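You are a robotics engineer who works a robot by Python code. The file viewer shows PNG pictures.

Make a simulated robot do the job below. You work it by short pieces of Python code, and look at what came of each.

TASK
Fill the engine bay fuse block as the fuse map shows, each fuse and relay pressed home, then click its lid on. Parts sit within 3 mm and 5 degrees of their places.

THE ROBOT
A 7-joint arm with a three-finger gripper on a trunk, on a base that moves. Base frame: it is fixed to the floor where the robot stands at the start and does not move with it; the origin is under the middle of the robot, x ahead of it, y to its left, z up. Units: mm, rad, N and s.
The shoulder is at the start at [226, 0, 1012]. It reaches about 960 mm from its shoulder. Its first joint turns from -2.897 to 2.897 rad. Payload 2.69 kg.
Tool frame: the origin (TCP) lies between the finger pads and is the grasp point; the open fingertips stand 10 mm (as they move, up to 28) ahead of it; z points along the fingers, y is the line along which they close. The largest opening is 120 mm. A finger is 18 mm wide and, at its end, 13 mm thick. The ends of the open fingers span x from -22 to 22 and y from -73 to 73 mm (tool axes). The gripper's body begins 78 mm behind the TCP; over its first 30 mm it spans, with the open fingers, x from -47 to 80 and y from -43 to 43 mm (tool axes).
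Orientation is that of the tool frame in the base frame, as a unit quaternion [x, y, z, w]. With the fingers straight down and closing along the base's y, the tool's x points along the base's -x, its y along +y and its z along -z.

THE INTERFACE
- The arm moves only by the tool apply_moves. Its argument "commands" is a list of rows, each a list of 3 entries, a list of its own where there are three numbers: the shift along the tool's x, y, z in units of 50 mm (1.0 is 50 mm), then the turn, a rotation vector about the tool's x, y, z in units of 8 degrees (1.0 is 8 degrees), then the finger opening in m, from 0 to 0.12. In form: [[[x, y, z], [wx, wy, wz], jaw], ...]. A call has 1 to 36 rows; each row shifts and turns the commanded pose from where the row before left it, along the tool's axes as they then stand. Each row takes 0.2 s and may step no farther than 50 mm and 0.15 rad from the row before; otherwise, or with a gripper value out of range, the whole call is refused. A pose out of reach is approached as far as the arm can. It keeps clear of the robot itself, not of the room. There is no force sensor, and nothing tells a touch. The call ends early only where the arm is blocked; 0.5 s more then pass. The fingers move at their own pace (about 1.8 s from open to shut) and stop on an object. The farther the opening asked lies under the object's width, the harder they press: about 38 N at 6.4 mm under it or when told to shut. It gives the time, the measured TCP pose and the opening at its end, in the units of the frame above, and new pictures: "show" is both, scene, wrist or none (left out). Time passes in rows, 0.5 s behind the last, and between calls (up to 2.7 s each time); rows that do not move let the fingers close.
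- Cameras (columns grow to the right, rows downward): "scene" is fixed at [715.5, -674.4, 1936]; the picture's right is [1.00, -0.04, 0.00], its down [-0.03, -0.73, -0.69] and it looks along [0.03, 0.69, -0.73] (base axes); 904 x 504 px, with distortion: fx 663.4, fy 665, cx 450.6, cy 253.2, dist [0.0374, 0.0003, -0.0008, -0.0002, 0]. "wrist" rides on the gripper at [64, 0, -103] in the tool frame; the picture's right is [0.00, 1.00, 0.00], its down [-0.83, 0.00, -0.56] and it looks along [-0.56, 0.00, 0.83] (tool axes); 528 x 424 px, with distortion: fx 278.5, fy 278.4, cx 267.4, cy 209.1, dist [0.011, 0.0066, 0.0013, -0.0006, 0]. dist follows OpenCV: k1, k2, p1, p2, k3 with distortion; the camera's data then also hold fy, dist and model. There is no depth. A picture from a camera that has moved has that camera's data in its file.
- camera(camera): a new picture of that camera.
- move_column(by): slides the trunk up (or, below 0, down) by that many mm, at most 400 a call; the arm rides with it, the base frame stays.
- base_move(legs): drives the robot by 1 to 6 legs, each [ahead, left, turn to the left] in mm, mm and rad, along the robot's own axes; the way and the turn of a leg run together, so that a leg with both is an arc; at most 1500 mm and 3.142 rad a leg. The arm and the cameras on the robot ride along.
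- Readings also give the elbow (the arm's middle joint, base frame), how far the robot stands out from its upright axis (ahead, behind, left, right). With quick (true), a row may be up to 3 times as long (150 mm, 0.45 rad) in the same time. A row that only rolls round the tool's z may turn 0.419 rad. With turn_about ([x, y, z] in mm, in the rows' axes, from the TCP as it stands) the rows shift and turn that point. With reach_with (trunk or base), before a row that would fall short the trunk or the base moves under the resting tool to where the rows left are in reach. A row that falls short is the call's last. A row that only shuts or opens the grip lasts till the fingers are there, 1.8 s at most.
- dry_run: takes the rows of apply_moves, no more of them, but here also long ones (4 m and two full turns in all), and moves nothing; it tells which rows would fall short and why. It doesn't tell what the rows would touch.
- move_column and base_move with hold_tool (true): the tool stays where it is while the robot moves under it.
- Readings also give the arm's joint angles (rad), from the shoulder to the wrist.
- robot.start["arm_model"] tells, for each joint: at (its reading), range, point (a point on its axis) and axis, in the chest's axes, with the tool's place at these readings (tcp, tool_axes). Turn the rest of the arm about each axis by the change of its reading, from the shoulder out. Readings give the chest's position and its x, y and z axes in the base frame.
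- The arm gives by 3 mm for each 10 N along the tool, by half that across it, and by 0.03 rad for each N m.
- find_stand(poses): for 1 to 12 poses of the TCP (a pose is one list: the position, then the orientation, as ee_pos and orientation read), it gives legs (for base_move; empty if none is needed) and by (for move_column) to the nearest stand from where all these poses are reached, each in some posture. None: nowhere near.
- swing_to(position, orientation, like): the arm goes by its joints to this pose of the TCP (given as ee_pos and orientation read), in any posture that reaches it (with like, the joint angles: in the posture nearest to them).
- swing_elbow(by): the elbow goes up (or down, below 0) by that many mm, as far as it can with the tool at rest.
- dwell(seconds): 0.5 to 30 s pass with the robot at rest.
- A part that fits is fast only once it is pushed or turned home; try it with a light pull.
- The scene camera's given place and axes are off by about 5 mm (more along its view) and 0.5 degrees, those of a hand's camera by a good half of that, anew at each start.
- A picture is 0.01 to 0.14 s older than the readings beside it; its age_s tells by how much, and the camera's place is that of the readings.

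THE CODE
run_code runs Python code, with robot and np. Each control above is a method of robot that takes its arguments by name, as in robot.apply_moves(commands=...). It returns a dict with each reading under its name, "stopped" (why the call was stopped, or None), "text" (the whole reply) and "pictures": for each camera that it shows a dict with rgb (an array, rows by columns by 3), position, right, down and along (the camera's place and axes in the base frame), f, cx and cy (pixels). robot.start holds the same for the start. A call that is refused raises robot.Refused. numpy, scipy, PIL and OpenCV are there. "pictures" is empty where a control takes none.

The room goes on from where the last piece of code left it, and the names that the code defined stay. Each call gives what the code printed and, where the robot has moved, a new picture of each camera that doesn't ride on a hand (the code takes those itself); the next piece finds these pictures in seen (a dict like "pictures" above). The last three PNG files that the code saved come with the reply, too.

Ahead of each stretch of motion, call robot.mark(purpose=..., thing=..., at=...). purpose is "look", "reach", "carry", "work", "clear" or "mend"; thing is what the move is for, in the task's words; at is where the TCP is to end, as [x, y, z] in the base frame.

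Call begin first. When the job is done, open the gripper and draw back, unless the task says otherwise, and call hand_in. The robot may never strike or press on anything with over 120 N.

Request:
begin()

```text
The code runs in /workdir/runs/start0.
time_s: 0.0
ee_pos: [619.3, -176.5, 1000.5]
orientation: [0.0, 1.0, -0.001, 0.0]
grip_width: 120.2
joint angles: [1.379, 1.773, -1.122, 1.868, -1.227, 1.925, -2.543]
elbow: [322.9, -335.7, 1096.5]
trunk travel left (down, up): [-589.0, 24.0]
robot x, y, heading: [-1.5, -0.8, 0.003]
stands out: [669.0, 306.0, 306.0, 406.0]
chest position: [125.4, 0.8, 1011.0]
chest axes: [[1.0, 0.0, 0.0], [0.0, 1.0, 0.0], [0.0, 0.0, 1.0]]
at 0 s; pictures: scene
```

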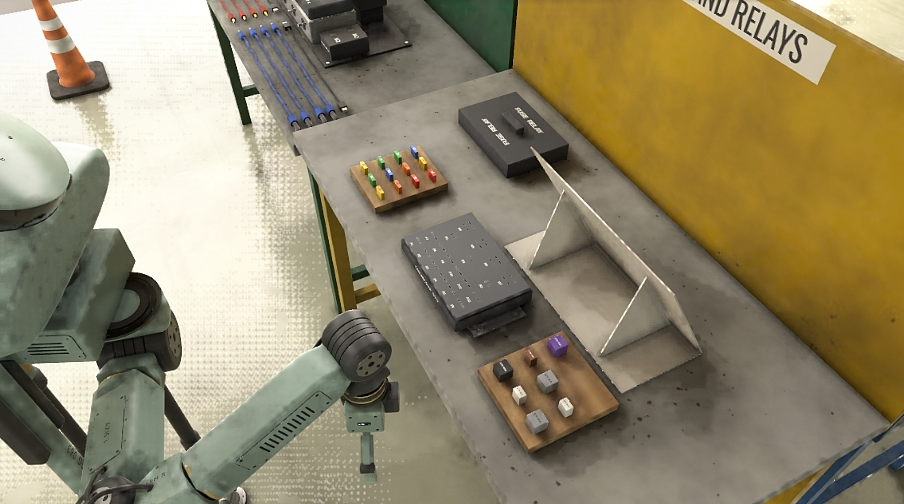

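```python
import numpy as np, cv2
from PIL import Image
print(robot.start.keys())
print(robot.start['text'])
print(robot.start['arm_model'])
for k,v in robot.start['pictures'].items():
    print(k,{a:b for a,b in v.items() if a!='rgb'})
r=robot.camera(camera='wrist')
print(r.keys()); 
for k,v in r['pictures'].items():
    print(k,{a:b for a,b in v.items() if a!='rgb'})
Image.fromarray(r['pictures']['wrist']['rgb']).resize((1056,848),Image.LANCZOS).save('w.png')
s=robot.start['pictures']['scene']['rgb']
Image.fromarray(s[70:470,320:720]).resize((1400,1400),Image.LANCZOS).save('s.png')
```

```text
dict_keys(['stopped', 'text', 'time_s', 'ee_pos', 'orientation', 'grip_width', 'joint angles', 'elbow', 'trunk travel left (down, up)', 'robot x, y, heading', 'stands out', 'chest position', 'chest axes', 'pictures', 'arm_model'])
time_s: 0.0
ee_pos: [619.3, -176.5, 1000.5]
orientation: [0.0, 1.0, -0.001, 0.0]
grip_width: 120.2
joint angles: [1.379, 1.773, -1.122, 1.868, -1.227, 1.925, -2.543]
elbow: [322.9, -335.7, 1096.5]
trunk travel left (down, up): [-589.0, 24.0]
robot x, y, heading: [-1.5, -0.8, 0.003]
stands out: [669.0, 306.0, 306.0, 406.0]
chest position: [125.4, 0.8, 1011.0]
chest axes: [[1.0, 0.0, 0.0], [0.0, 1.0, 0.0], [0.0, 0.0, 1.0]]
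{'at': [1.37811, 1.77395, -1.12294, 1.86698, -1.22644, 1.9244, -2.54329], 'range': [[-2.86234, 2.86234], [-1.15192, 2.16421], [-2.56563, 2.56563], [0.03491, 2.56563], [-2.86234, 2.86234], [-2.00713, 2.00713], [-3.00197, 3.00197]], 'point': [[100.0, 0.0, 100.0], [100.0, 0.0, 0.0], [120.2, -103.8, 21.8], [198.1, -337.0, 87.6], [302.7, -306.0, 138.7], [492.6, -176.8, 223.6], [492.6, -176.8, 153.6]], 'axis': [[0.0, 0.0, -1.0], [-0.9815, -0.1914, 0.0], [0.1875, -0.9613, 0.2017], [-0.4598, 0.0956, 0.8829], [0.7755, 0.5277, 0.3467], [-0.5625, 0.8268, 0.0], [0.0004, 0.0002, -1.0]], 'slides': [False, False, False, False, False, False, False], 'tcp': [492.6, -176.7, -11.8], 'tool_axes': [[-1.0, 0.0008, -0.0004], [0.0008, 1.0, 0.0002], [0.0004, 0.0002, -1.0]]}
scene {'position': array([ 715.5, -674.4, 1936. ]), 'right': array([ 0.9992, -0.0402,  0.    ]), 'down': array([-0.0293, -0.7266, -0.6864]), 'along': array([ 0.0276,  0.6858, -0.7272]), 'f': 663.4, 'cx': 450.6, 'cy': 253.2, 'fy': 665.0, 'dist': array([ 0.0374,  0.0003, -0.0008, -0.0002,  0.    ]), 'model': 'radial', 'age_s': 0.078}
wrist {'position': array([ 553.5, -177.3, 1102.8]), 'right': array([-0.0035,  1.    ,  0.0014]), 'down': array([0.8314, 0.0021, 0.5557]), 'along': array([ 0.5556,  0.0031, -0.8314]), 'f': 278.5, 'cx': 267.4, 'cy': 209.1, 'fy': 278.4, 'dist': array([ 0.011 ,  0.0066,  0.0013, -0.0006,  0.    ]), 'model': 'radial', 'age_s': 0.094}
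dict_keys(['stopped', 'text', 'taken', 'pictures'])
wrist {'position': array([ 553.5, -177.3, 1102.8]), 'right': array([-0.0035,  1.    ,  0.0014]), 'down': array([0.8314, 0.0021, 0.5557]), 'along': array([ 0.5556,  0.0031, -0.8314]), 'f': 278.5, 'cx': 267.4, 'cy': 209.1, 'fy': 278.4, 'dist': array([ 0.011 ,  0.0066,  0.0013, -0.0006,  0.    ]), 'model': 'radial', 'age_s': 0.094}
at 0 s; pictures: w.png, s.png
```

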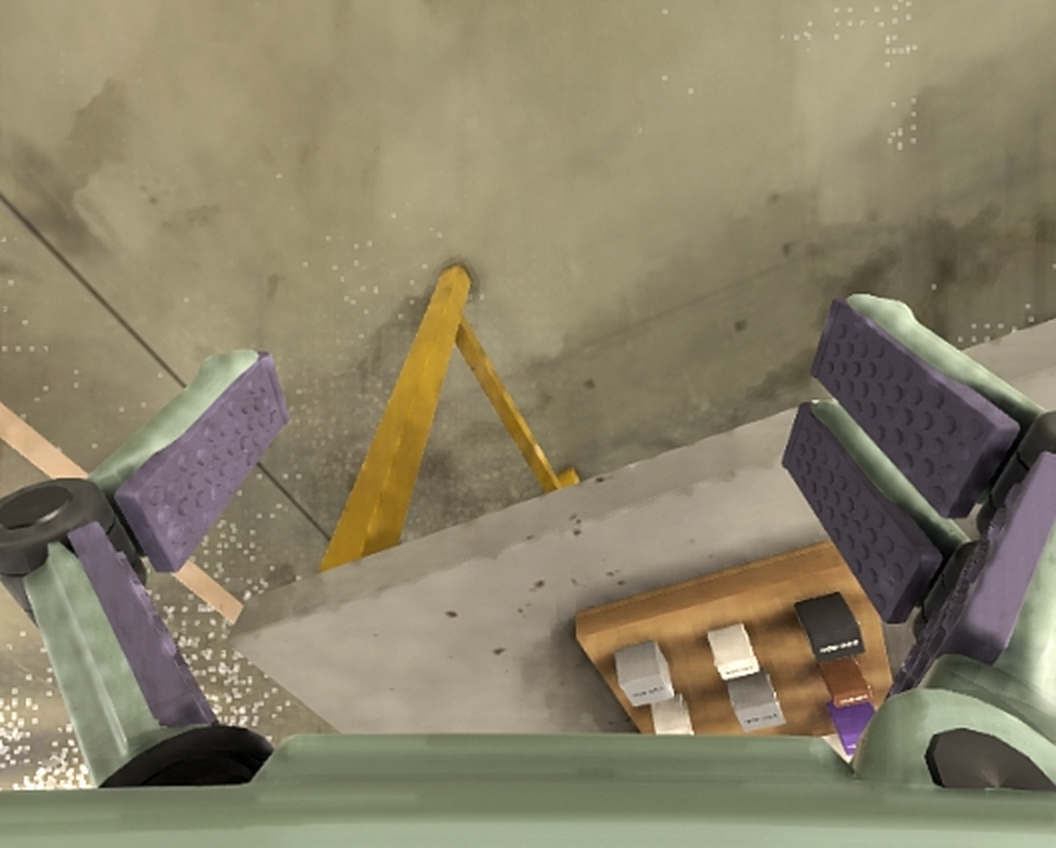

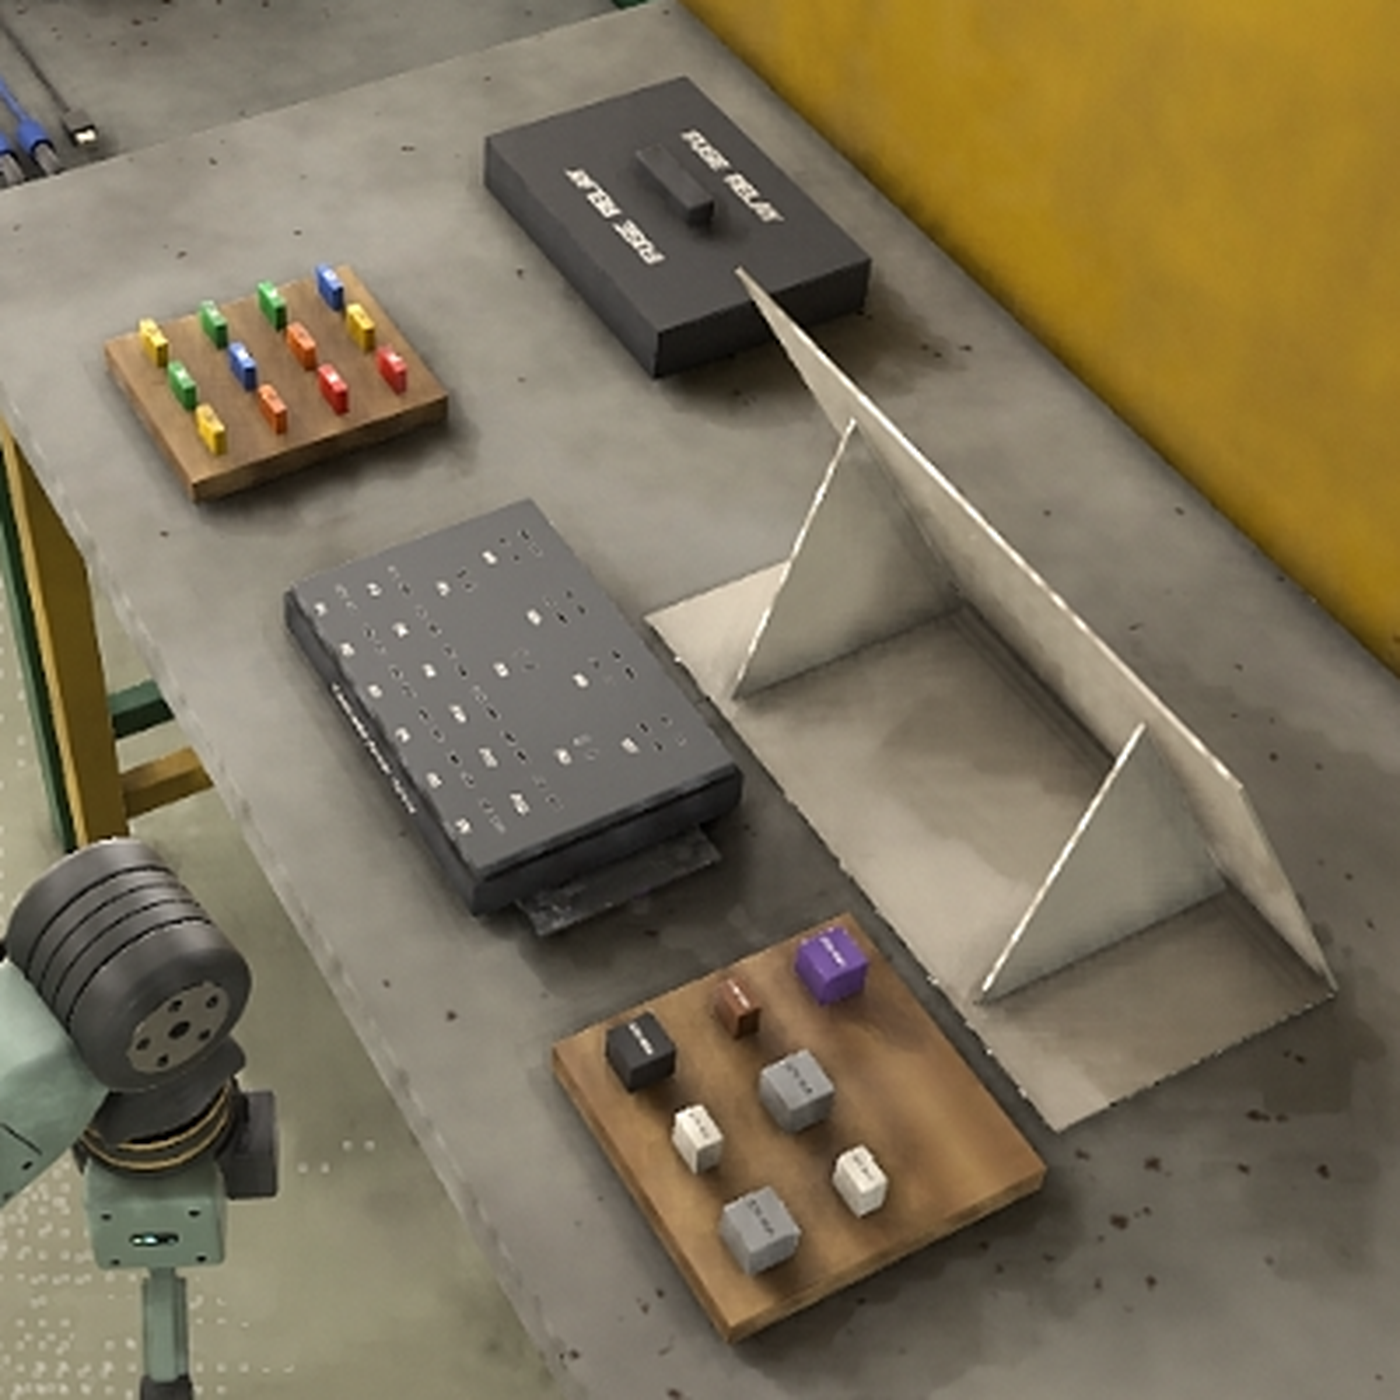

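```python
from scipy.spatial.transform import Rotation as Rot
def Kof(p): return np.array([[p['f'],0,p['cx']],[0,p.get('fy',p['f']),p['cy']],[0,0,1.]])
def Rof(p):
    M=np.array([p['right'],p['down'],p['along']],float)
    u,s,vt=np.linalg.svd(M); return u@vt
def ray(p,uv):
    uv=np.array(uv,float).reshape(-1,1,2)
    n=cv2.undistortPoints(uv,Kof(p),np.array(p['dist'],float)).reshape(-1,2)
    d=np.c_[n,np.ones(len(n))]@Rof(p)
    return d/np.linalg.norm(d,axis=1,keepdims=True)
def onz(p,uv,z):
    d=ray(p,uv); o=np.array(p['position'],float)
    return o+d*((z-o[2])/d[:,2])[:,None]
def proj(p,X):
    X=np.array(X,float).reshape(-1,3)
    Xc=(X-np.array(p['position'],float))@Rof(p).T
    uv,_=cv2.projectPoints(Xc,np.zeros(3),np.zeros(3),Kof(p),np.array(p['dist'],float))
    return uv.reshape(-1,2)
def tri(obs):
    A=np.zeros((3,3));b=np.zeros(3)
    for p,uv in obs:
        d=ray(p,uv)[0];M=np.eye(3)-np.outer(d,d);A+=M;b+=M@np.array(p['position'],float)
    X=np.linalg.solve(A,b)
    return X,[np.round(proj(p,X)[0]-uv,1) for p,uv in obs]
np.set_printoptions(precision=2,suppress=True,linewidth=160)
S0=robot.start['pictures']['scene'];W0=r['pictures']['wrist']
def sc(u,v): return (320+(u+.5)/3.5-.5,70+(v+.5)/3.5-.5)
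def wc(u,v): return ((u+.5)/2-.5,(v+.5)/2-.5)
print(tri([(S0,sc(735,1325)),(W0,wc(578,640))]))
print(tri([(S0,sc(735,1343)),(W0,wc(576,612))]))
print(tri([(S0,sc(760,1215)),(W0,wc(648,690))]))
print(tri([(S0,sc(641,1040)),(W0,wc(838,645))]))
print(tri([(S0,sc(698,1127)),(W0,wc(740,668))]))
```

```text
(array([ 870.7 , -146.41,  885.22]), [array([-0.3,  1.5]), array([1.7, 1.1])])
(array([ 872.45, -145.59,  863.27]), [array([-0.4,  1.9]), array([2.1, 1.4])])
(array([ 886.64, -102.79,  909.42]), [array([-0.1,  2.1]), array([2.7, 1.6])])
(array([838.71,   0.49, 909.68]), [array([0.4, 1.9]), array([3.5, 1.2])])
(array([862.25, -51.37, 909.29]), [array([0.1, 1.6]), array([2.4, 1.1])])
at 0 s; pictures: none, as the robot has not moved
```

```python
def P(name,pts,z):
    X=onz(S0,[sc(*q) for q in pts],z); print(name,z);print(X, np.linalg.norm(np.diff(np.r_[X,X[:1]],axis=0),axis=1)); d=np.diff(np.r_[X,X[:1]],axis=0);print(np.degrees(np.arctan2(d[:,1],d[:,0])))
P('relay tray',[(735,1325),(1046,1168),(846,912),(553,1047)],885)
P('fuse tray',[(196,484),(448,396),(348,266),(105,343)],885)
P('block top',[(478,868),(735,760),(527,500),(291,583)],900)
P('block bottom',[(476,912),(742,803)],865)
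P('lid top',[(657,335),(871,259),(686,76),(485,137)],905)
P('lid bot',[(655,377),(866,305)],865)
P('stand base',[(645,620),(1060,1130),(1336,992)],865)
P('stand tri',[(735,695),(960,610),(1225,885),(980,1000)],865)
X=onz(S0,[(294,134),(512,69),(890,424),(500,500)],865);print(X)
for z in (950,1000,1020,1050):
  P('stand top',[(740,270),(1240,785)],z)
  P('apex',[(855,420),(1143,725)],z)
```

```text
relay tray 885
[[ 871.5  -143.64  885.  ]
 [1040.87  -63.86  885.  ]
 [ 964.13  100.94  885.  ]
 [ 793.99   18.46  885.  ]] [187.23 181.79 189.08 179.68]
[  25.22  114.97 -154.14  -64.45]
fuse tray 885
[[586.98 468.13 885.  ]
 [757.64 550.52 885.  ]
 [689.76 698.44 885.  ]
 [517.45 616.99 885.  ]] [189.5  162.74 190.59 164.3 ]
[  25.77  114.65 -154.7   -64.96]
block top 900
[[758.86 128.45 900.  ]
 [912.83 201.8  900.  ]
 [804.59 427.96 900.  ]
 [651.78 358.1  900.  ]] [170.55 250.72 168.02 253.39]
[  25.48  115.58 -155.43  -65.  ]
block bottom 865
[[757.72 124.05 865.  ]
 [919.56 197.87 865.  ]] [177.87 177.87]
[  24.52 -155.48]
lid top 905
[[ 904.73  585.91  905.  ]
 [1067.15  664.78  905.  ]
 [ 958.94  903.66  905.  ]
 [ 796.4   827.69  905.  ]] [180.56 262.25 179.42 264.93]
[  25.9   114.37 -154.95  -65.86]
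lid bot 865
[[ 906.07  588.36  865.  ]
 [1068.38  662.59  865.  ]] [178.48 178.48]
[  24.58 -155.42]
stand base 865
[[ 876.29  350.54  865.  ]
 [1059.32  -30.05  865.  ]
 [1230.19   51.11  865.  ]] [422.32 189.16 463.58]
[-64.32  25.41 139.77]
stand tri 865
[[ 925.94  284.02  865.  ]
 [1078.91  351.17  865.  ]
 [1189.13  126.5   865.  ]
 [1033.36   53.06  865.  ]] [167.06 250.26 172.21 254.72]
[  23.7   -63.87 -154.76  114.94]
[[ 357.42  786.9   865.  ]
 [ 970.08 1083.28  865.  ]
 [1512.9  -108.44  865.  ]
 [ 814.72 -221.95  865.  ]]
stand top 950
[[ 960.21  598.07  950.  ]
 [1178.05  130.61  950.  ]] [515.73 515.73]
[-65.01 114.99]
apex 950
[[1014.74  440.58  950.  ]
 [1135.71  176.12  950.  ]] [290.82 290.82]
[-65.42 114.58]
stand top 1000
[[ 947.8   533.55 1000.  ]
 [1154.59   89.79 1000.  ]] [489.58 489.58]
[-65.01 114.99]
apex 1000
[[ 999.56  384.04 1000.  ]
 [1114.4   132.99 1000.  ]] [276.07 276.07]
[-65.42 114.58]
stand top 1020
[[ 942.84  507.74 1020.  ]
 [1145.21   73.46 1020.  ]] [479.12 479.12]
[-65.01 114.99]
apex 1020
[[ 993.5   361.42 1020.  ]
 [1105.88  115.74 1020.  ]] [270.17 270.17]
[-65.42 114.58]
stand top 1050
[[ 935.39  469.02 1050.  ]
 [1131.14   48.97 1050.  ]] [463.42 463.42]
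[-65.01 114.99]
apex 1050
[[ 984.39  327.5  1050.  ]
 [1093.1    89.86 1050.  ]] [261.32 261.32]
[-65.42 114.58]
at 0 s; pictures: none, as the robot has not moved
```

```python
TH=np.radians(25.0)
B=np.array([[np.cos(TH),-np.sin(TH),0],[np.sin(TH),np.cos(TH),0],[0,0,1]])  # bench->base
def b2w(p): return np.array(p,float)@B.T
def w2b(p): return np.array(p,float)@B
Image.fromarray(s[130:380,510:720]).resize((1050,1250),Image.BICUBIC).save('s.png')
Image.fromarray(s[100:504,0:420]).resize((1260,1212),Image.BICUBIC).save('s2.png')
print(onz(S0,[(235,495),(190,445)],60))
for z in (1100,1130,1150): print(z,w2b(onz(S0,[sc(740,270),sc(1240,785)],z)))
# wall top
for uv in [(790,0),(904,85)]:
    d=w2b(ray(S0,uv)[0]);o=w2b(S0['position']);print(o+d*(1330-o[0])/d[0])
def Rtool(yaw,tilt=0,roll=0):
    # yaw of tool x in bench frame (deg); tilt: about tool y (z leans toward +x); roll: about tool x
    R0=np.array([[1,0,0],[0,-1,0],[0,0,-1.]])
    return B@Rot.from_euler('z',yaw,degrees=True).as_matrix()@R0@Rot.from_euler('y',tilt,degrees=True).as_matrix()@Rot.from_euler('x',roll,degrees=True).as_matrix()
def pose(pb,R): return list(b2w(pb))+list(Rot.from_matrix(R).as_quat())
print(w2b(Rtool(0,20).T))
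poses=[pose((1120,-265,1220),Rtool(0,25)),pose((1160,281,930),Rtool(90)),pose((870,-470,915),Rtool(90)),pose((770,20,915),Rtool(90)),pose((760,320,915),Rtool(90))]
print(robot.find_stand(poses=[[float(x) for x in p] for p in poses]))
```

```text
[[128.63 165.87  60.  ]
 [-35.89 328.05  60.  ]]
1100 [[1007.45  -23.47 1100.  ]
 [1007.34 -460.75 1100.  ]]
1130 [[ 984.34  -55.42 1130.  ]
 [ 984.23 -477.   1130.  ]]
1150 [[ 968.93  -76.71 1150.  ]
 [ 968.83 -487.83 1150.  ]]
[1330.   -237.62 1424.27]
[1330.   -463.7  1393.86]
[[ 0.94 -0.    0.34]
 [-0.   -1.    0.  ]
 [ 0.34  0.   -0.94]]
{'stopped': None, 'text': 'legs: None\nby: None', 'legs': None, 'by': None, 'pictures': {}}
at 0 s; pictures: scene, s.png, s2.png
```

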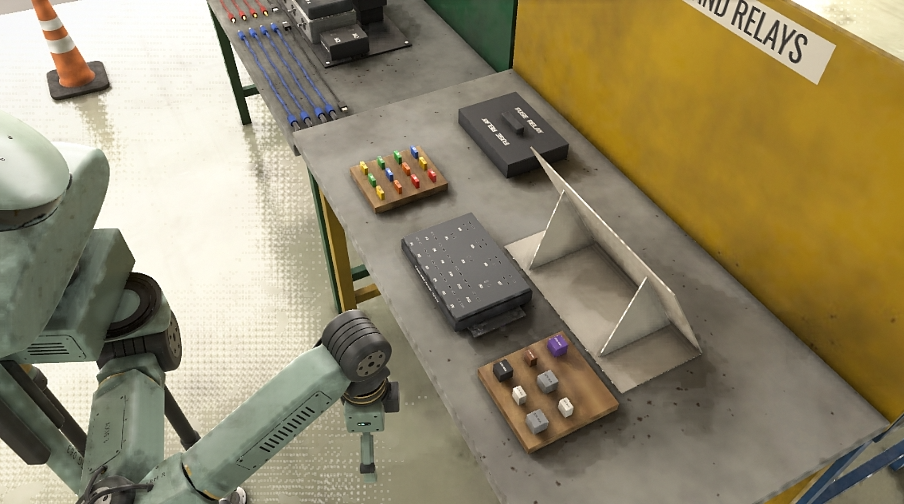

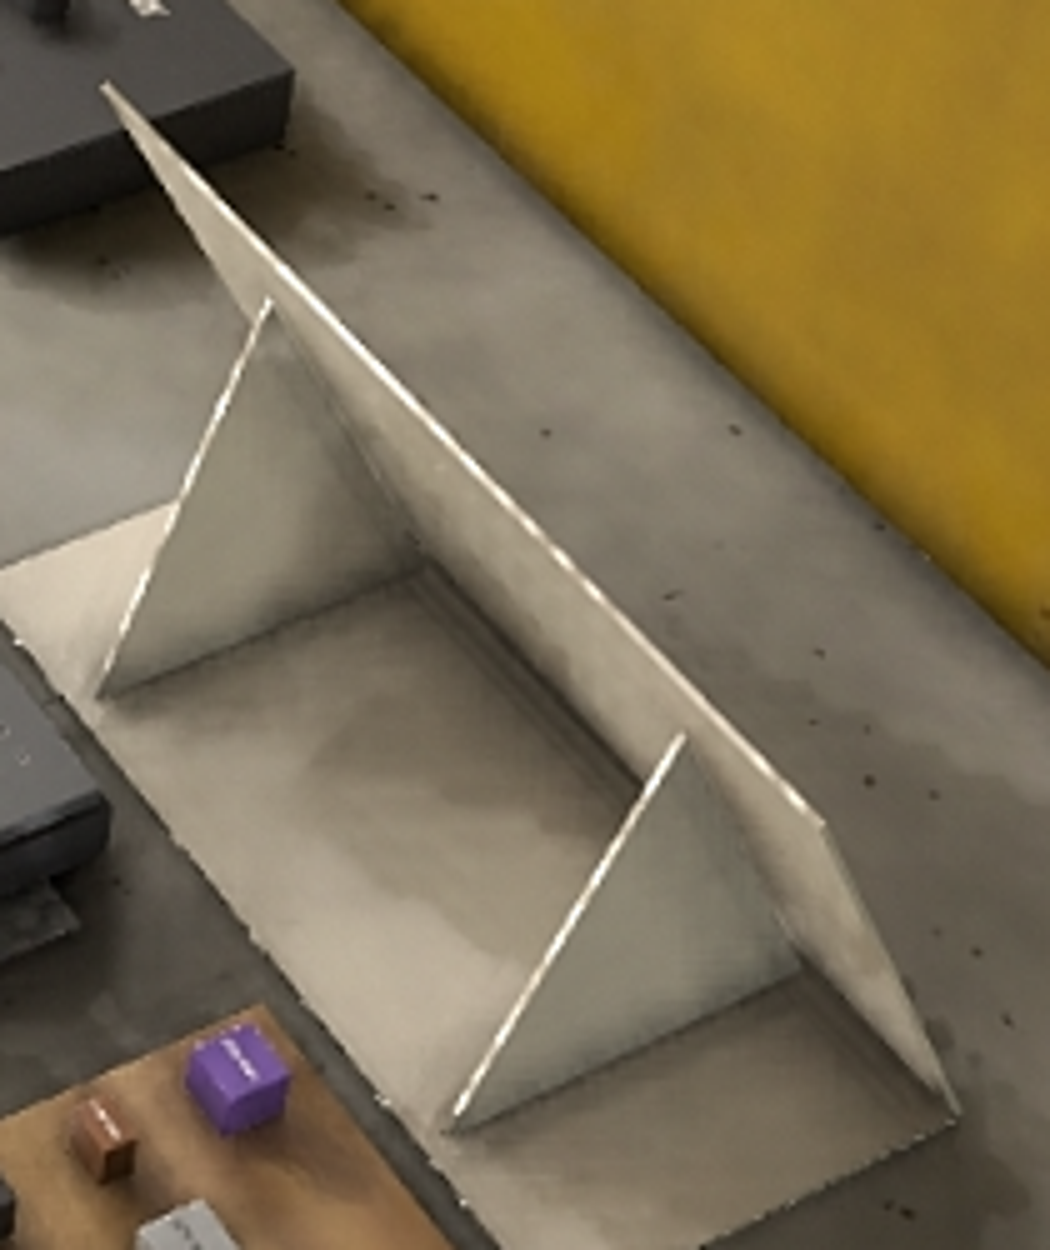

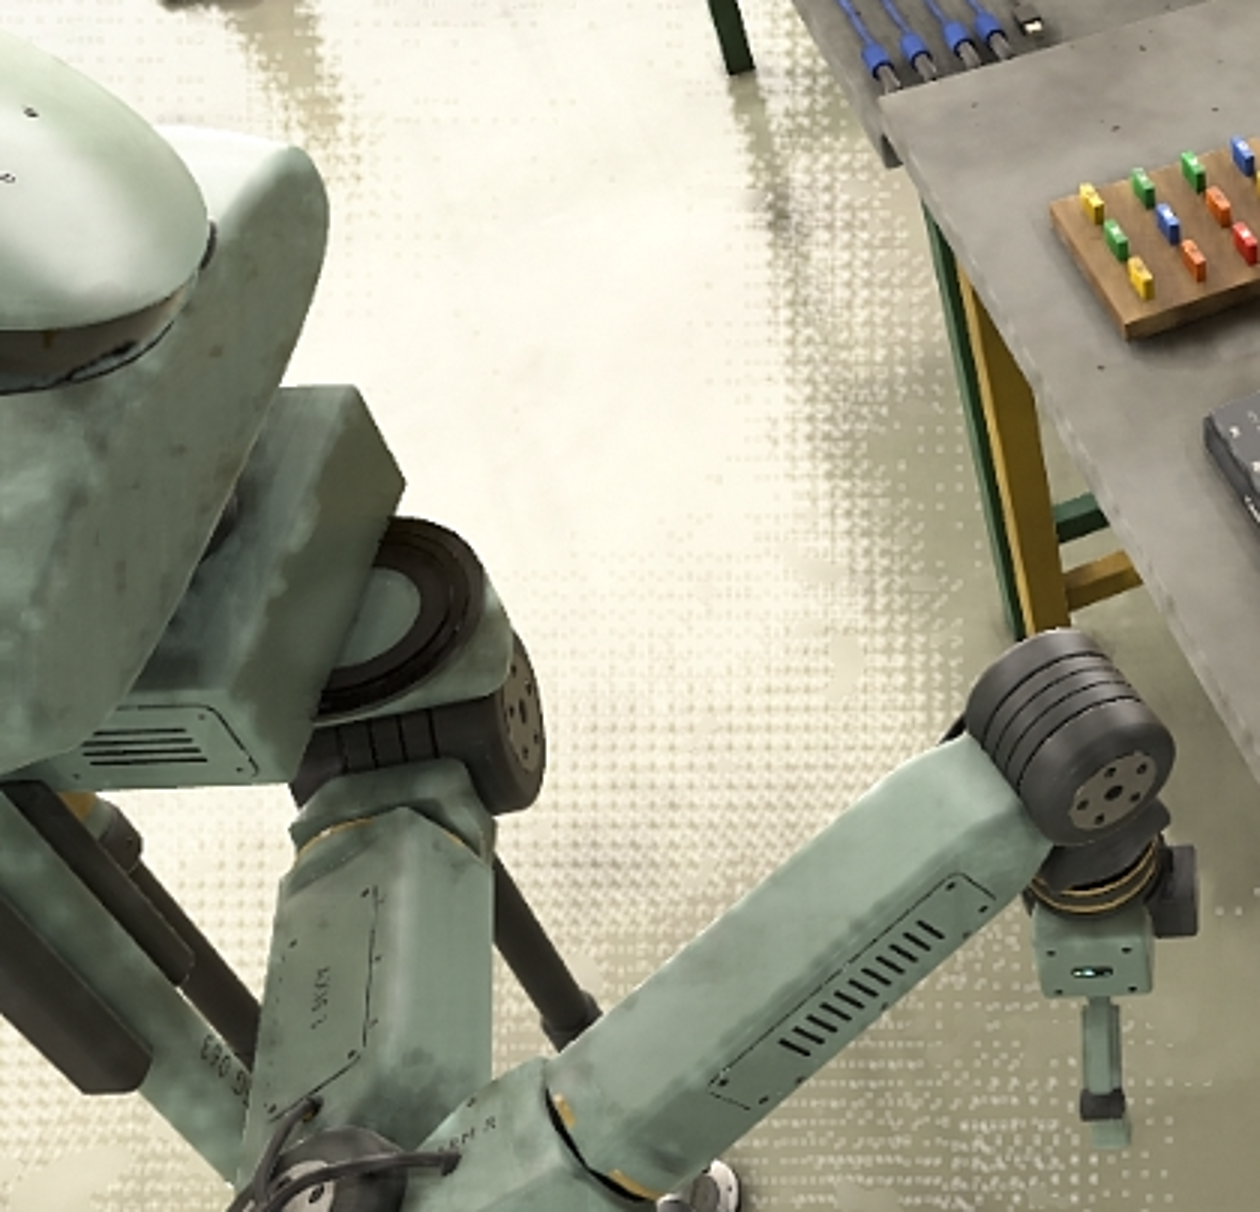

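```python
def fs(idx):
    o=robot.find_stand(poses=[[float(x) for x in poses[i]] for i in idx]); print(idx,o['legs'],o['by'])
for idx in ([0],[1],[2],[3],[4],[2,3,4],[0,2,3,4],[1,3],[1,2,3,4],[0,3]): fs(idx)
AM=robot.start['arm_model']
q0=np.array(AM['at']);PT=np.array(AM['point']);AX=np.array(AM['axis']);AX/=np.linalg.norm(AX,axis=1,keepdims=True);RNG=np.array(AM['range'])
def fk(q):
    R=np.eye(3);t=np.zeros(3);pts=[]
    for i in range(7):
        pts.append(R@PT[i]+t)
        Ri=Rot.from_rotvec(AX[i]*(q[i]-q0[i])).as_matrix()
        t=R@(PT[i]-Ri@PT[i])+t;R=R@Ri
    return R@np.array(AM['tcp'])+t,R@np.array(AM['tool_axes']).T,np.array(pts)
print(fk(q0))
print(fk(np.zeros(7)))
```

```text
[0] [[450.0, 75.0, 0.0]] 0.0
[1] [[375.0, 300.0, 0.0]] 0.0
[2] [[225.0, 0.0, 0.0]] 0.0
[3] [[75.0, 0.0, 0.0]] 0.0
[4] [[75.0, 150.0, 0.0]] 0.0
[2, 3, 4] [[225.0, 75.0, 0.0]] 0.0
[0, 2, 3, 4] [[450.0, 75.0, 0.0]] 0.0
[1, 3] [[225.0, 450.0, 0.0]] 0.0
[1, 2, 3, 4] [[375.0, 225.0, 0.0]] -100.0
[0, 3] [[450.0, 75.0, 0.0]] 0.0
(array([ 492.6, -176.7,  -11.8]), array([[-1.,  0.,  0.],
       [ 0.,  1.,  0.],
       [-0.,  0., -1.]]), array([[ 100. ,    0. ,  100. ],
       [ 100. ,    0. ,    0. ],
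       [ 120.2, -103.8,   21.8],
       [ 198.1, -337. ,   87.6],
       [ 302.7, -306. ,  138.7],
       [ 492.6, -176.8,  223.6],
       [ 492.6, -176.8,  153.6]]))
(array([  99.98,    0.12, -955.5 ]), array([[-1.,  0.,  0.],
       [ 0.,  1.,  0.],
       [-0.,  0., -1.]]), array([[ 100.  ,    0.  ,  100.  ],
       [ 100.  ,    0.  ,    0.  ],
       [ 100.02,   -0.04, -107.97],
       [ 135.29,   -0.02, -360.03],
       [ 100.01,   -0.01, -475.22],
       [ 100.01,    0.02, -720.1 ],
       [ 100.04,    0.03, -790.1 ]]))
at 0 s; pictures: scene
```

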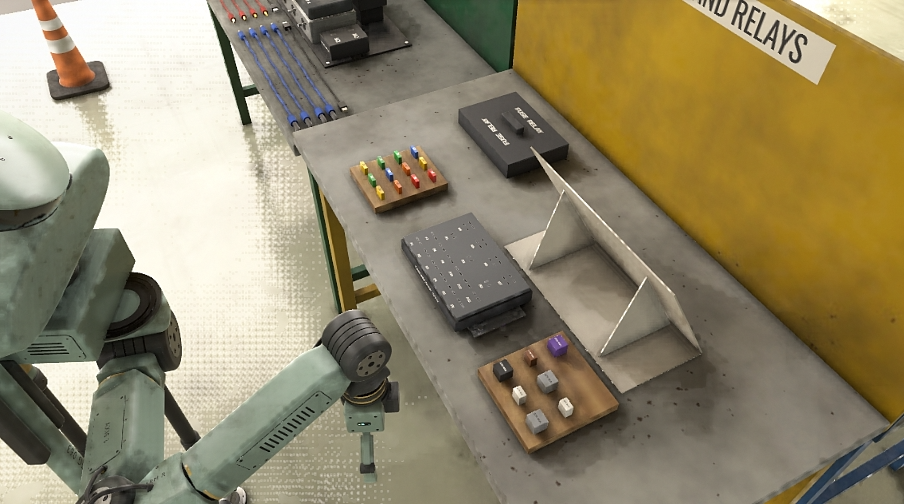

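```python
import pickle
LOG=[]   # every wrist picture with its pose
def show(o):
    print('t',o['time_s'],'stopped',o['stopped'],'| bench tcp',w2b(o['ee_pos']),'grip',o['grip_width'])
    R=B.T@Rot.from_quat(o['orientation']).as_matrix()
    print('  yaw %.2f'%np.degrees(np.arctan2(R[1,0],R[0,0])),'tool z (bench)',np.round(R[:,2]*100,2),'q',o['joint angles'],'elbow',w2b(o['elbow']),'chest',w2b(o['chest position']))
tgt=b2w((255,-110,0))[:2]-np.array([-1.5,-0.8]);th=TH-0.003
c,s_=np.cos(th/2+0.003),np.sin(th/2+0.003)
leg=np.array([[c,s_],[-s_,c]])@tgt*(th/2)/np.sin(th/2)
print(leg)
Rz=Rot.from_euler('z',TH).as_matrix()
endtcp=b2w((255,-110,0))+Rz@np.array([620,-177,1000.])
robot.mark(purpose='reach',thing='fuse block',at=[float(x) for x in endtcp])
o=robot.base_move(legs=[[float(leg[0]),float(leg[1]),float(th)]])
print(o['text']);show(o);LAST=o
def snap(tag,o=None):
    p=robot.camera(camera='wrist')['pictures']['wrist']
    LOG.append(dict(tag=tag,p=p,pos=np.array(LAST['ee_pos']),quat=np.array(LAST['orientation']),grip=LAST['grip_width'],q=LAST['joint angles']))
    return p
p=snap('afterdrive')
Image.fromarray(p['rgb'][::-1,::-1]).resize((1056,848),Image.LANCZOS).save('w.png')
```

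```text
[276.48 -52.57]
time_s: 2.2
ee_pos: [910.0, 110.4, 999.7]
orientation: [-0.218, 0.976, 0.0, 0.0]
grip_width: 120.2
joint angles: [1.379, 1.773, -1.122, 1.868, -1.227, 1.925, -2.543]
elbow: [712.8, -160.8, 1098.9]
trunk travel left (down, up): [-589.0, 24.0]
robot x, y, heading: [277.7, 7.3, 0.446]
stands out: [669.0, 306.0, 306.0, 406.0]
chest position: [389.0, 60.0, 1011.0]
chest axes: [[0.9048, 0.4258, -0.0004], [-0.4258, 0.9048, 0.0001], [0.0004, 0.0001, 1.0]]
t 2.2 stopped None | bench tcp [ 871.4  -284.53  999.7 ] grip 120.2
  yaw -179.82 tool z (bench) [   0.    0. -100.] q [1.379, 1.773, -1.122, 1.868, -1.227, 1.925, -2.543] elbow [ 578.06 -446.98 1098.9 ] chest [ 377.91 -110.02 1011.  ]
at 2 s; pictures: scene, w.png
```

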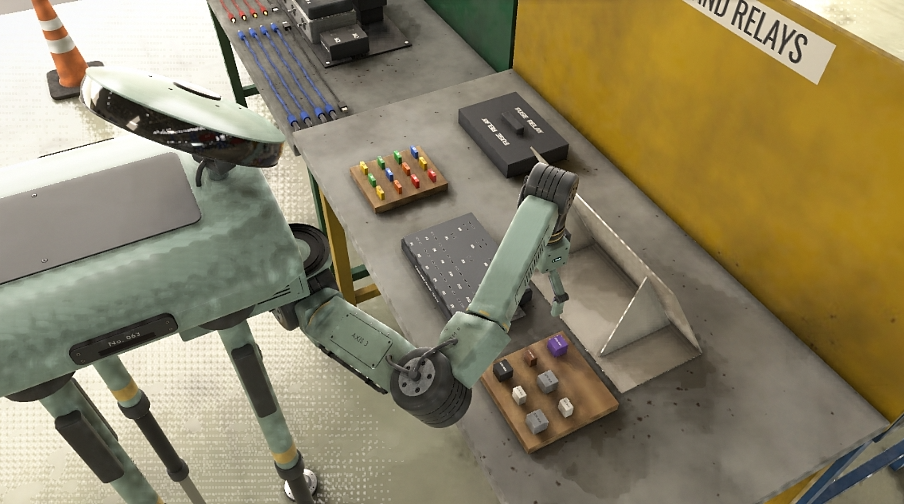

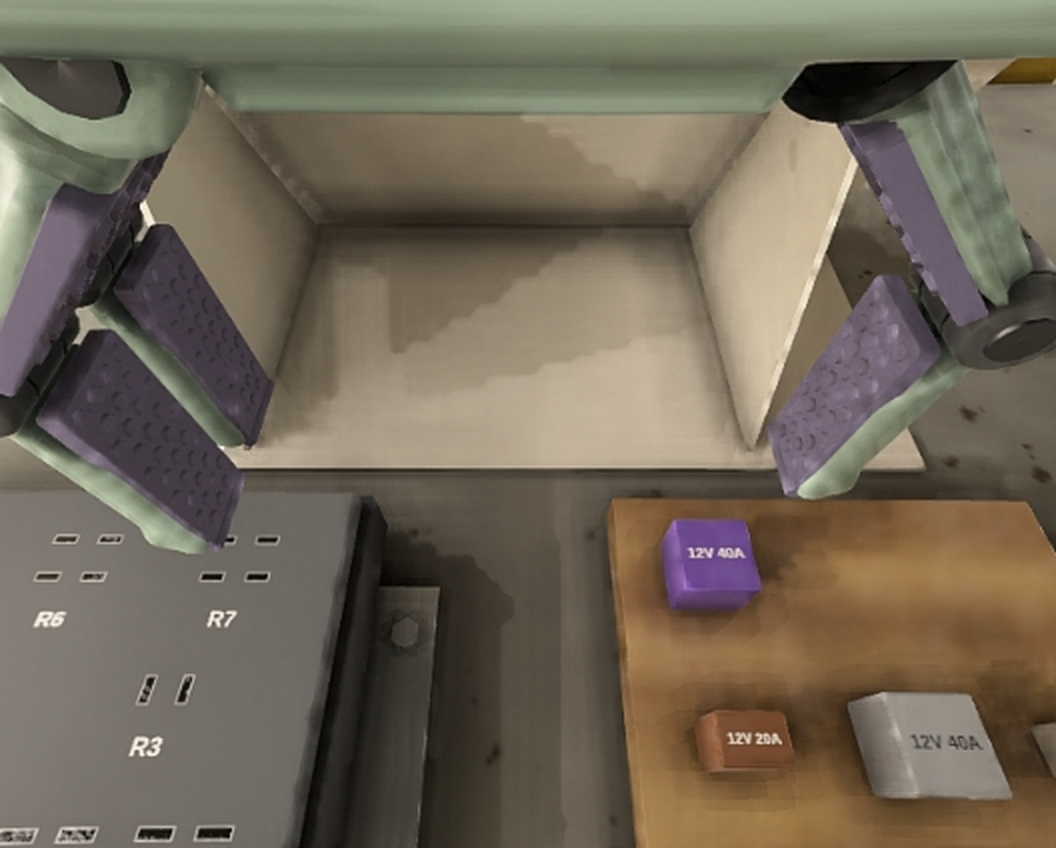

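```python
from scipy.interpolate import PchipInterpolator
R0=np.array([[1,0,0],[0,-1,0],[0,0,-1.]])
def RB(yaw,lean=0,side=0):
    # bench-frame tool rotation; lean: fingers lean toward +u; side: fingers lean toward +v
    return Rot.from_euler('x',side,degrees=True).as_matrix()@Rot.from_euler('y',-lean,degrees=True).as_matrix()@Rot.from_euler('z',yaw,degrees=True).as_matrix()@R0
def unRB(R,near=90):
    z=R[:,2];side=np.degrees(np.arctan2(z[1],-z[2]));lean=np.degrees(np.arcsin(z[0]))
    M=RB(0,lean,side).T@R
    yaw=-np.degrees(np.arctan2(M[1,0],M[0,0]))
    yaw=near+(yaw-near+180)%360-180
    return yaw,lean,side
def meas(o=None,near=90):
    o=o or LAST
    return np.r_[w2b(o['ee_pos']),unRB(B.T@Rot.from_quat(o['orientation']).as_matrix(),near)]
def path(ws,step=40,ang=0.135,ease=True):
    ws=np.array(ws,float)
    seg=[max(np.linalg.norm(b[:3]-a[:3])/step,Rot.from_matrix(RB(*a[3:6]).T@RB(*b[3:6])).magnitude()/ang,1e-3) for a,b in zip(ws[:-1],ws[1:])]
    t=np.r_[0,np.cumsum(seg)]
    f=PchipInterpolator(t,ws,axis=0)
    tt=np.linspace(0,t[-1],600);D=f(tt)
    Rs=Rot.from_matrix([RB(*d[3:6]) for d in D])
    c=np.maximum(np.linalg.norm(np.diff(D[:,:3],axis=0),axis=1)/step,(Rs[:-1].inv()*Rs[1:]).magnitude()/ang)+1e-9
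    c=np.r_[0,np.cumsum(c)];L=c[-1]
    n=max(1,int(np.ceil(L)))
    while True:
        w=np.ones(n)
        if ease and n>=3: w[0]=0.55;w[-1]=0.4
        if ease and n>=6: w[-2]=0.8
        if L/w.sum()<=1.0: break
        n+=1
    ss=np.cumsum(w)/w.sum()*L
    return f(np.interp(ss,c,tt))
def rows_of(start,pts):
    rows=[];p=np.array(start[:3]);R=RB(*start[3:6])
    for d in pts:
        Rn=RB(*d[3:6])
        rows.append([[float(x) for x in R.T@(d[:3]-p)/50],[float(x) for x in Rot.from_matrix(R.T@Rn).as_rotvec()/np.radians(8)],float(np.clip(d[6],0,120)/1000)])
        p=np.array(d[:3]);R=Rn
    return rows
CMD=np.r_[meas(),120.]
print(CMD)
W=[CMD,[850,-262,1090,112,4,0,120],[875,-235,1165,48,14,0,120],[985,-215,1185,6,18,0,120],[1100,-205,1125,0,8,0,120]]
pts=path(W);print(len(pts));print(pts)
d=robot.dry_run(commands=rows_of(CMD,pts));print(d['text'])
```

```text
[ 871.4  -284.53  999.7   180.18    0.      0.    120.  ]
28
[[ 868.72 -283.34 1005.49  176.04    0.06    0.    120.  ]
 [ 864.35 -281.11 1015.92  168.51    0.24    0.    120.  ]
 [ 860.61 -278.8  1026.22  160.98    0.53    0.    120.  ]
 [ 857.48 -276.41 1036.38  153.45    0.91    0.    120.  ]
 [ 854.93 -273.95 1046.42  145.93    1.36    0.    120.  ]
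 [ 852.94 -271.42 1056.31  138.42    1.87    0.    120.  ]
 [ 851.48 -268.82 1066.07  130.9     2.43    0.    120.  ]
 [ 850.53 -266.16 1075.68  123.39    3.04    0.    120.  ]
 [ 850.06 -263.43 1085.15  115.89    3.67    0.    120.  ]
 [ 850.09 -260.64 1094.57  108.38    4.35    0.    120.  ]
 [ 850.85 -257.75 1104.35  100.9     5.26    0.    120.  ]
 [ 852.33 -254.76 1114.36   93.46    6.39    0.    120.  ]
 [ 854.51 -251.68 1124.31   86.03    7.66    0.    120.  ]
 [ 857.33 -248.53 1133.95   78.62    9.01    0.    120.  ]
 [ 860.76 -245.32 1143.04   71.21   10.37    0.    120.  ]
 [ 864.77 -242.06 1151.32   63.79   11.68    0.    120.  ]
 [ 869.31 -238.74 1158.53   56.35   12.88    0.    120.  ]
 [ 874.37 -235.4  1164.41   48.88   13.9     0.    120.  ]
 [ 881.93 -232.17 1169.09   41.4    14.75    0.    120.  ]
 [ 893.83 -229.12 1173.29   33.91   15.56    0.    120.  ]
 [ 909.29 -226.06 1177.13   26.41   16.34    0.    120.  ]
 [ 928.71 -222.81 1180.64   18.92   17.07    0.    120.  ]
 [ 954.46 -219.03 1183.66   11.41   17.71    0.    120.  ]
 [ 991.68 -214.19 1184.48    5.31   17.91    0.    120.  ]
 [1027.76 -210.57 1170.75    2.38   15.64    0.    120.  ]
 [1061.02 -207.84 1150.67    0.71   12.3     0.    120.  ]
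 [1087.   -205.92 1133.55    0.08    9.44    0.    120.  ]
 [1100.   -205.   1125.      0.      8.      0.    120.  ]]
every row is in reach
at 2 s; pictures: scene
```

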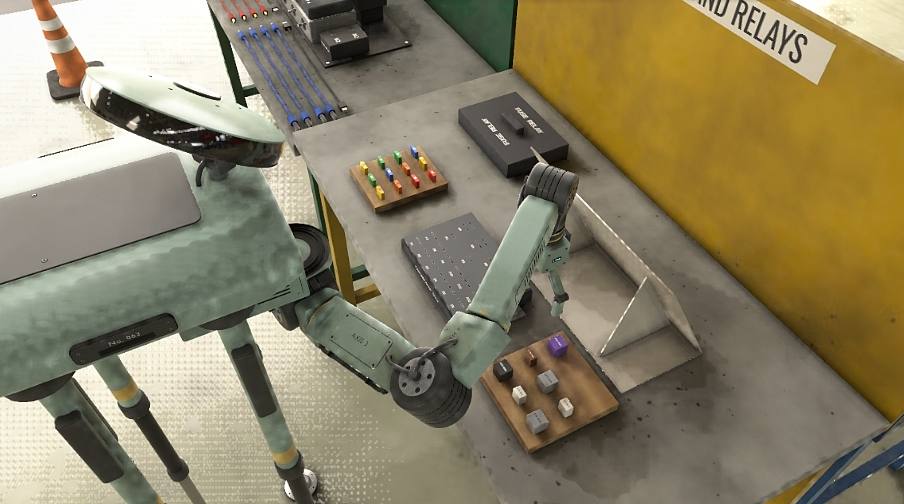

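```python
def go(ws,step=40,ang=0.135,ease=True,tag=None,extra=0,quiet=False):
    global CMD,LAST
    pts=path([CMD]+[list(w) for w in ws],step,ang,ease)
    if extra: pts=np.r_[pts,np.repeat(pts[-1:],extra,0)]
    return send(pts,tag,quiet)
def send(pts,tag=None,quiet=False):
    global CMD,LAST
    pts=np.array(pts,float)
    assert len(pts)<=36,len(pts)
    o=robot.apply_moves(commands=rows_of(CMD,pts))
    LAST=o;CMD=pts[-1].copy()
    m=meas(near=CMD[3])
    if not quiet: print('t',o['time_s'],'n',len(pts),'stopped',o['stopped'],'meas',m,'err',m-CMD[:6],'grip',o['grip_width'])
    if o['stopped']: print(o['text'])
    if tag: return snap(tag)
def savew(p,name='w.png',k=2,rot=0,crop=None):
    im=p['rgb']
    if crop: im=im[crop[1]:crop[3],crop[0]:crop[2]]
    im=np.ascontiguousarray(np.rot90(im,rot))
    Image.fromarray(im).resize((im.shape[1]*k,im.shape[0]*k),Image.BICUBIC).save(name)
def mark(purpose,thing,pb): robot.mark(purpose=purpose,thing=thing,at=[float(x) for x in b2w(np.array(pb[:3],float))])
W=[[850,-275,1090,112,4,0,120],[875,-265,1165,48,14,0,120],[985,-258,1185,6,18,0,120],[1105,-255,1125,0,8,0,120]]
d=robot.dry_run(commands=rows_of(CMD,path([CMD]+W)));print(d['text'])
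if 'every row' in d['text']:
    mark('look','fuse map',W[-1])
    p=go(W,tag='map');show(LAST);savew(p,k=3)
```

```text
every row is in reach
t 8.3 n 28 stopped None meas [1105.89 -254.18 1125.6    -0.21    7.79    0.14] err [ 0.89  0.82  0.6  -0.21 -0.21  0.14] grip 120.2
t 8.3 stopped None | bench tcp [1105.89 -254.18 1125.6 ] grip 120.2
  yaw -0.23 tool z (bench) [ 13.56   0.24 -99.08] q [0.627, 2.066, -1.417, 0.67, -1.374, 1.908, 0.134] elbow [ 756.69 -265.02 1188.9 ] chest [ 378.09 -110.1  1011.3 ]
at 8 s; pictures: scene, w.png
```

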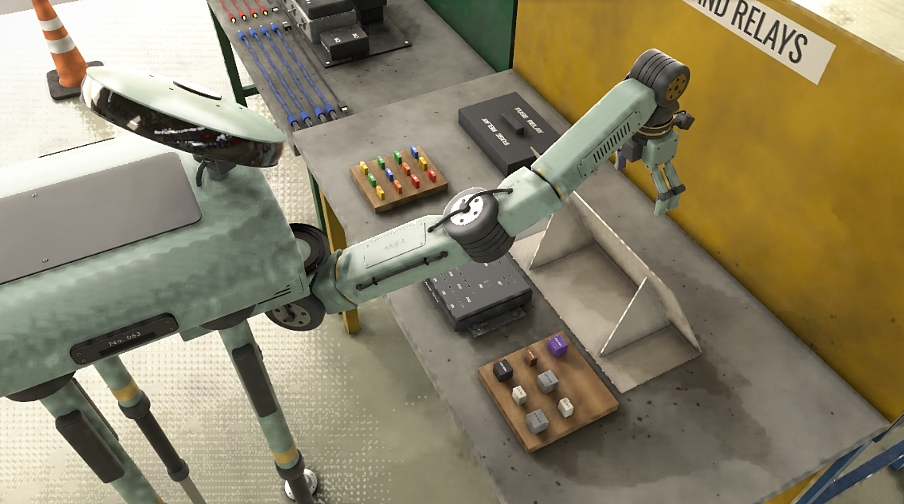

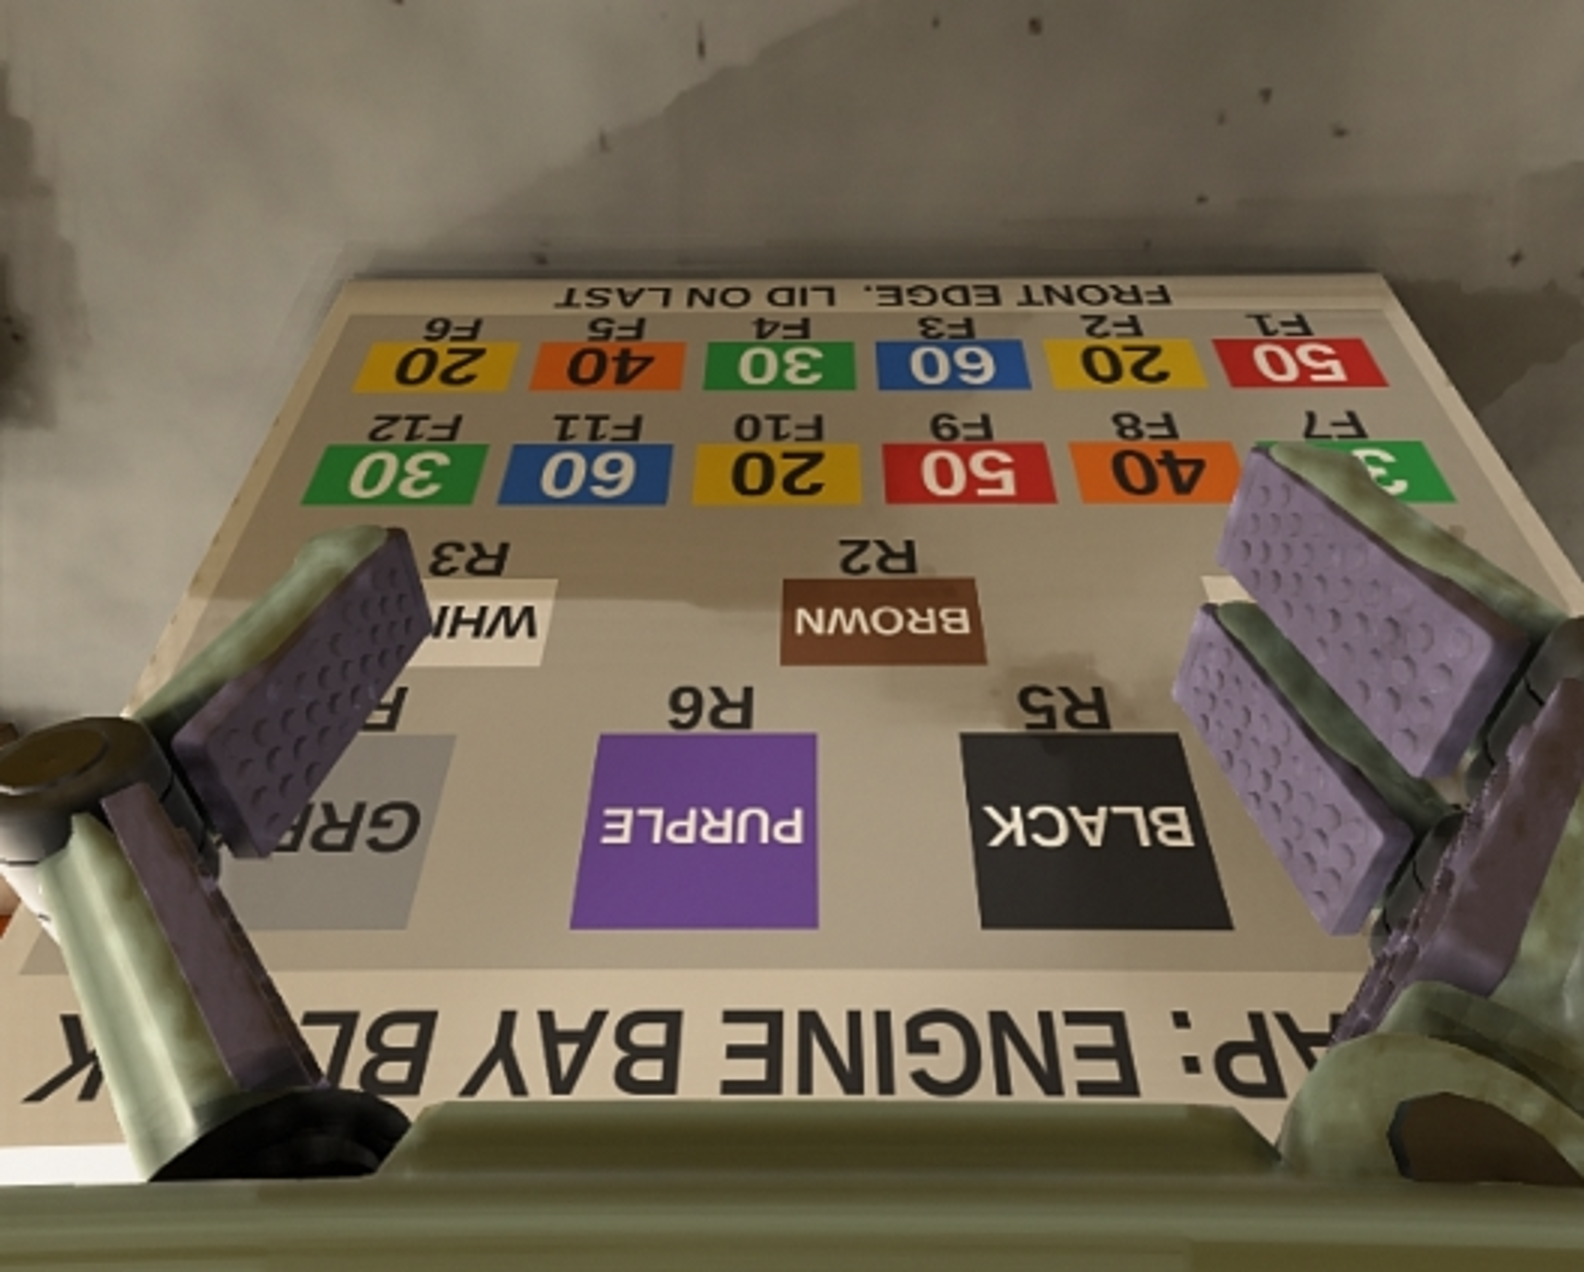

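```python
W1=[[1075,-238,1160,24,11,0,120],[1035,-215,1188,50,15,0,120]]
W2=[[950,-170,1188,78,15,0,120],[880,-110,1160,90,9,0,120],[835,-20,1030,90,0,0,120]]
pp=np.r_[path([CMD]+W1),path([W1[-1]]+W2)]
d=robot.dry_run(commands=rows_of(CMD,pp));print(d['text'],len(pp))
if 'every row' in d['text']:
    mark('reach','fuse',(825,259,930))
    p=go(W1,tag='map2');savew(p,'w1.png',rot=2)
    p=go(W2,tag='block1');show(LAST);savew(p,'w2.png',k=3)
```

```text
every row is in reach 20
t 10.3 n 8 stopped None meas [1037.11 -214.05 1187.8    49.94   15.03    0.15] err [ 2.11  0.95 -0.2  -0.06  0.03  0.15] grip 120.2
t 13.1 n 12 stopped None meas [ 834.57  -18.98 1030.3    90.      0.22   -0.13] err [-0.43  1.02  0.3   0.    0.22 -0.13] grip 120.2
t 13.1 stopped None | bench tcp [ 834.57  -18.98 1030.3 ] grip 120.2
  yaw 90.00 tool z (bench) [   0.38   -0.23 -100.  ] q [0.915, 2.005, -1.103, 2.007, -0.974, 1.765, -0.311] elbow [ 698.49 -342.04 1177.8 ] chest [ 379.34 -110.03 1009.8 ]
at 13 s; pictures: scene, w1.png, w2.png
```

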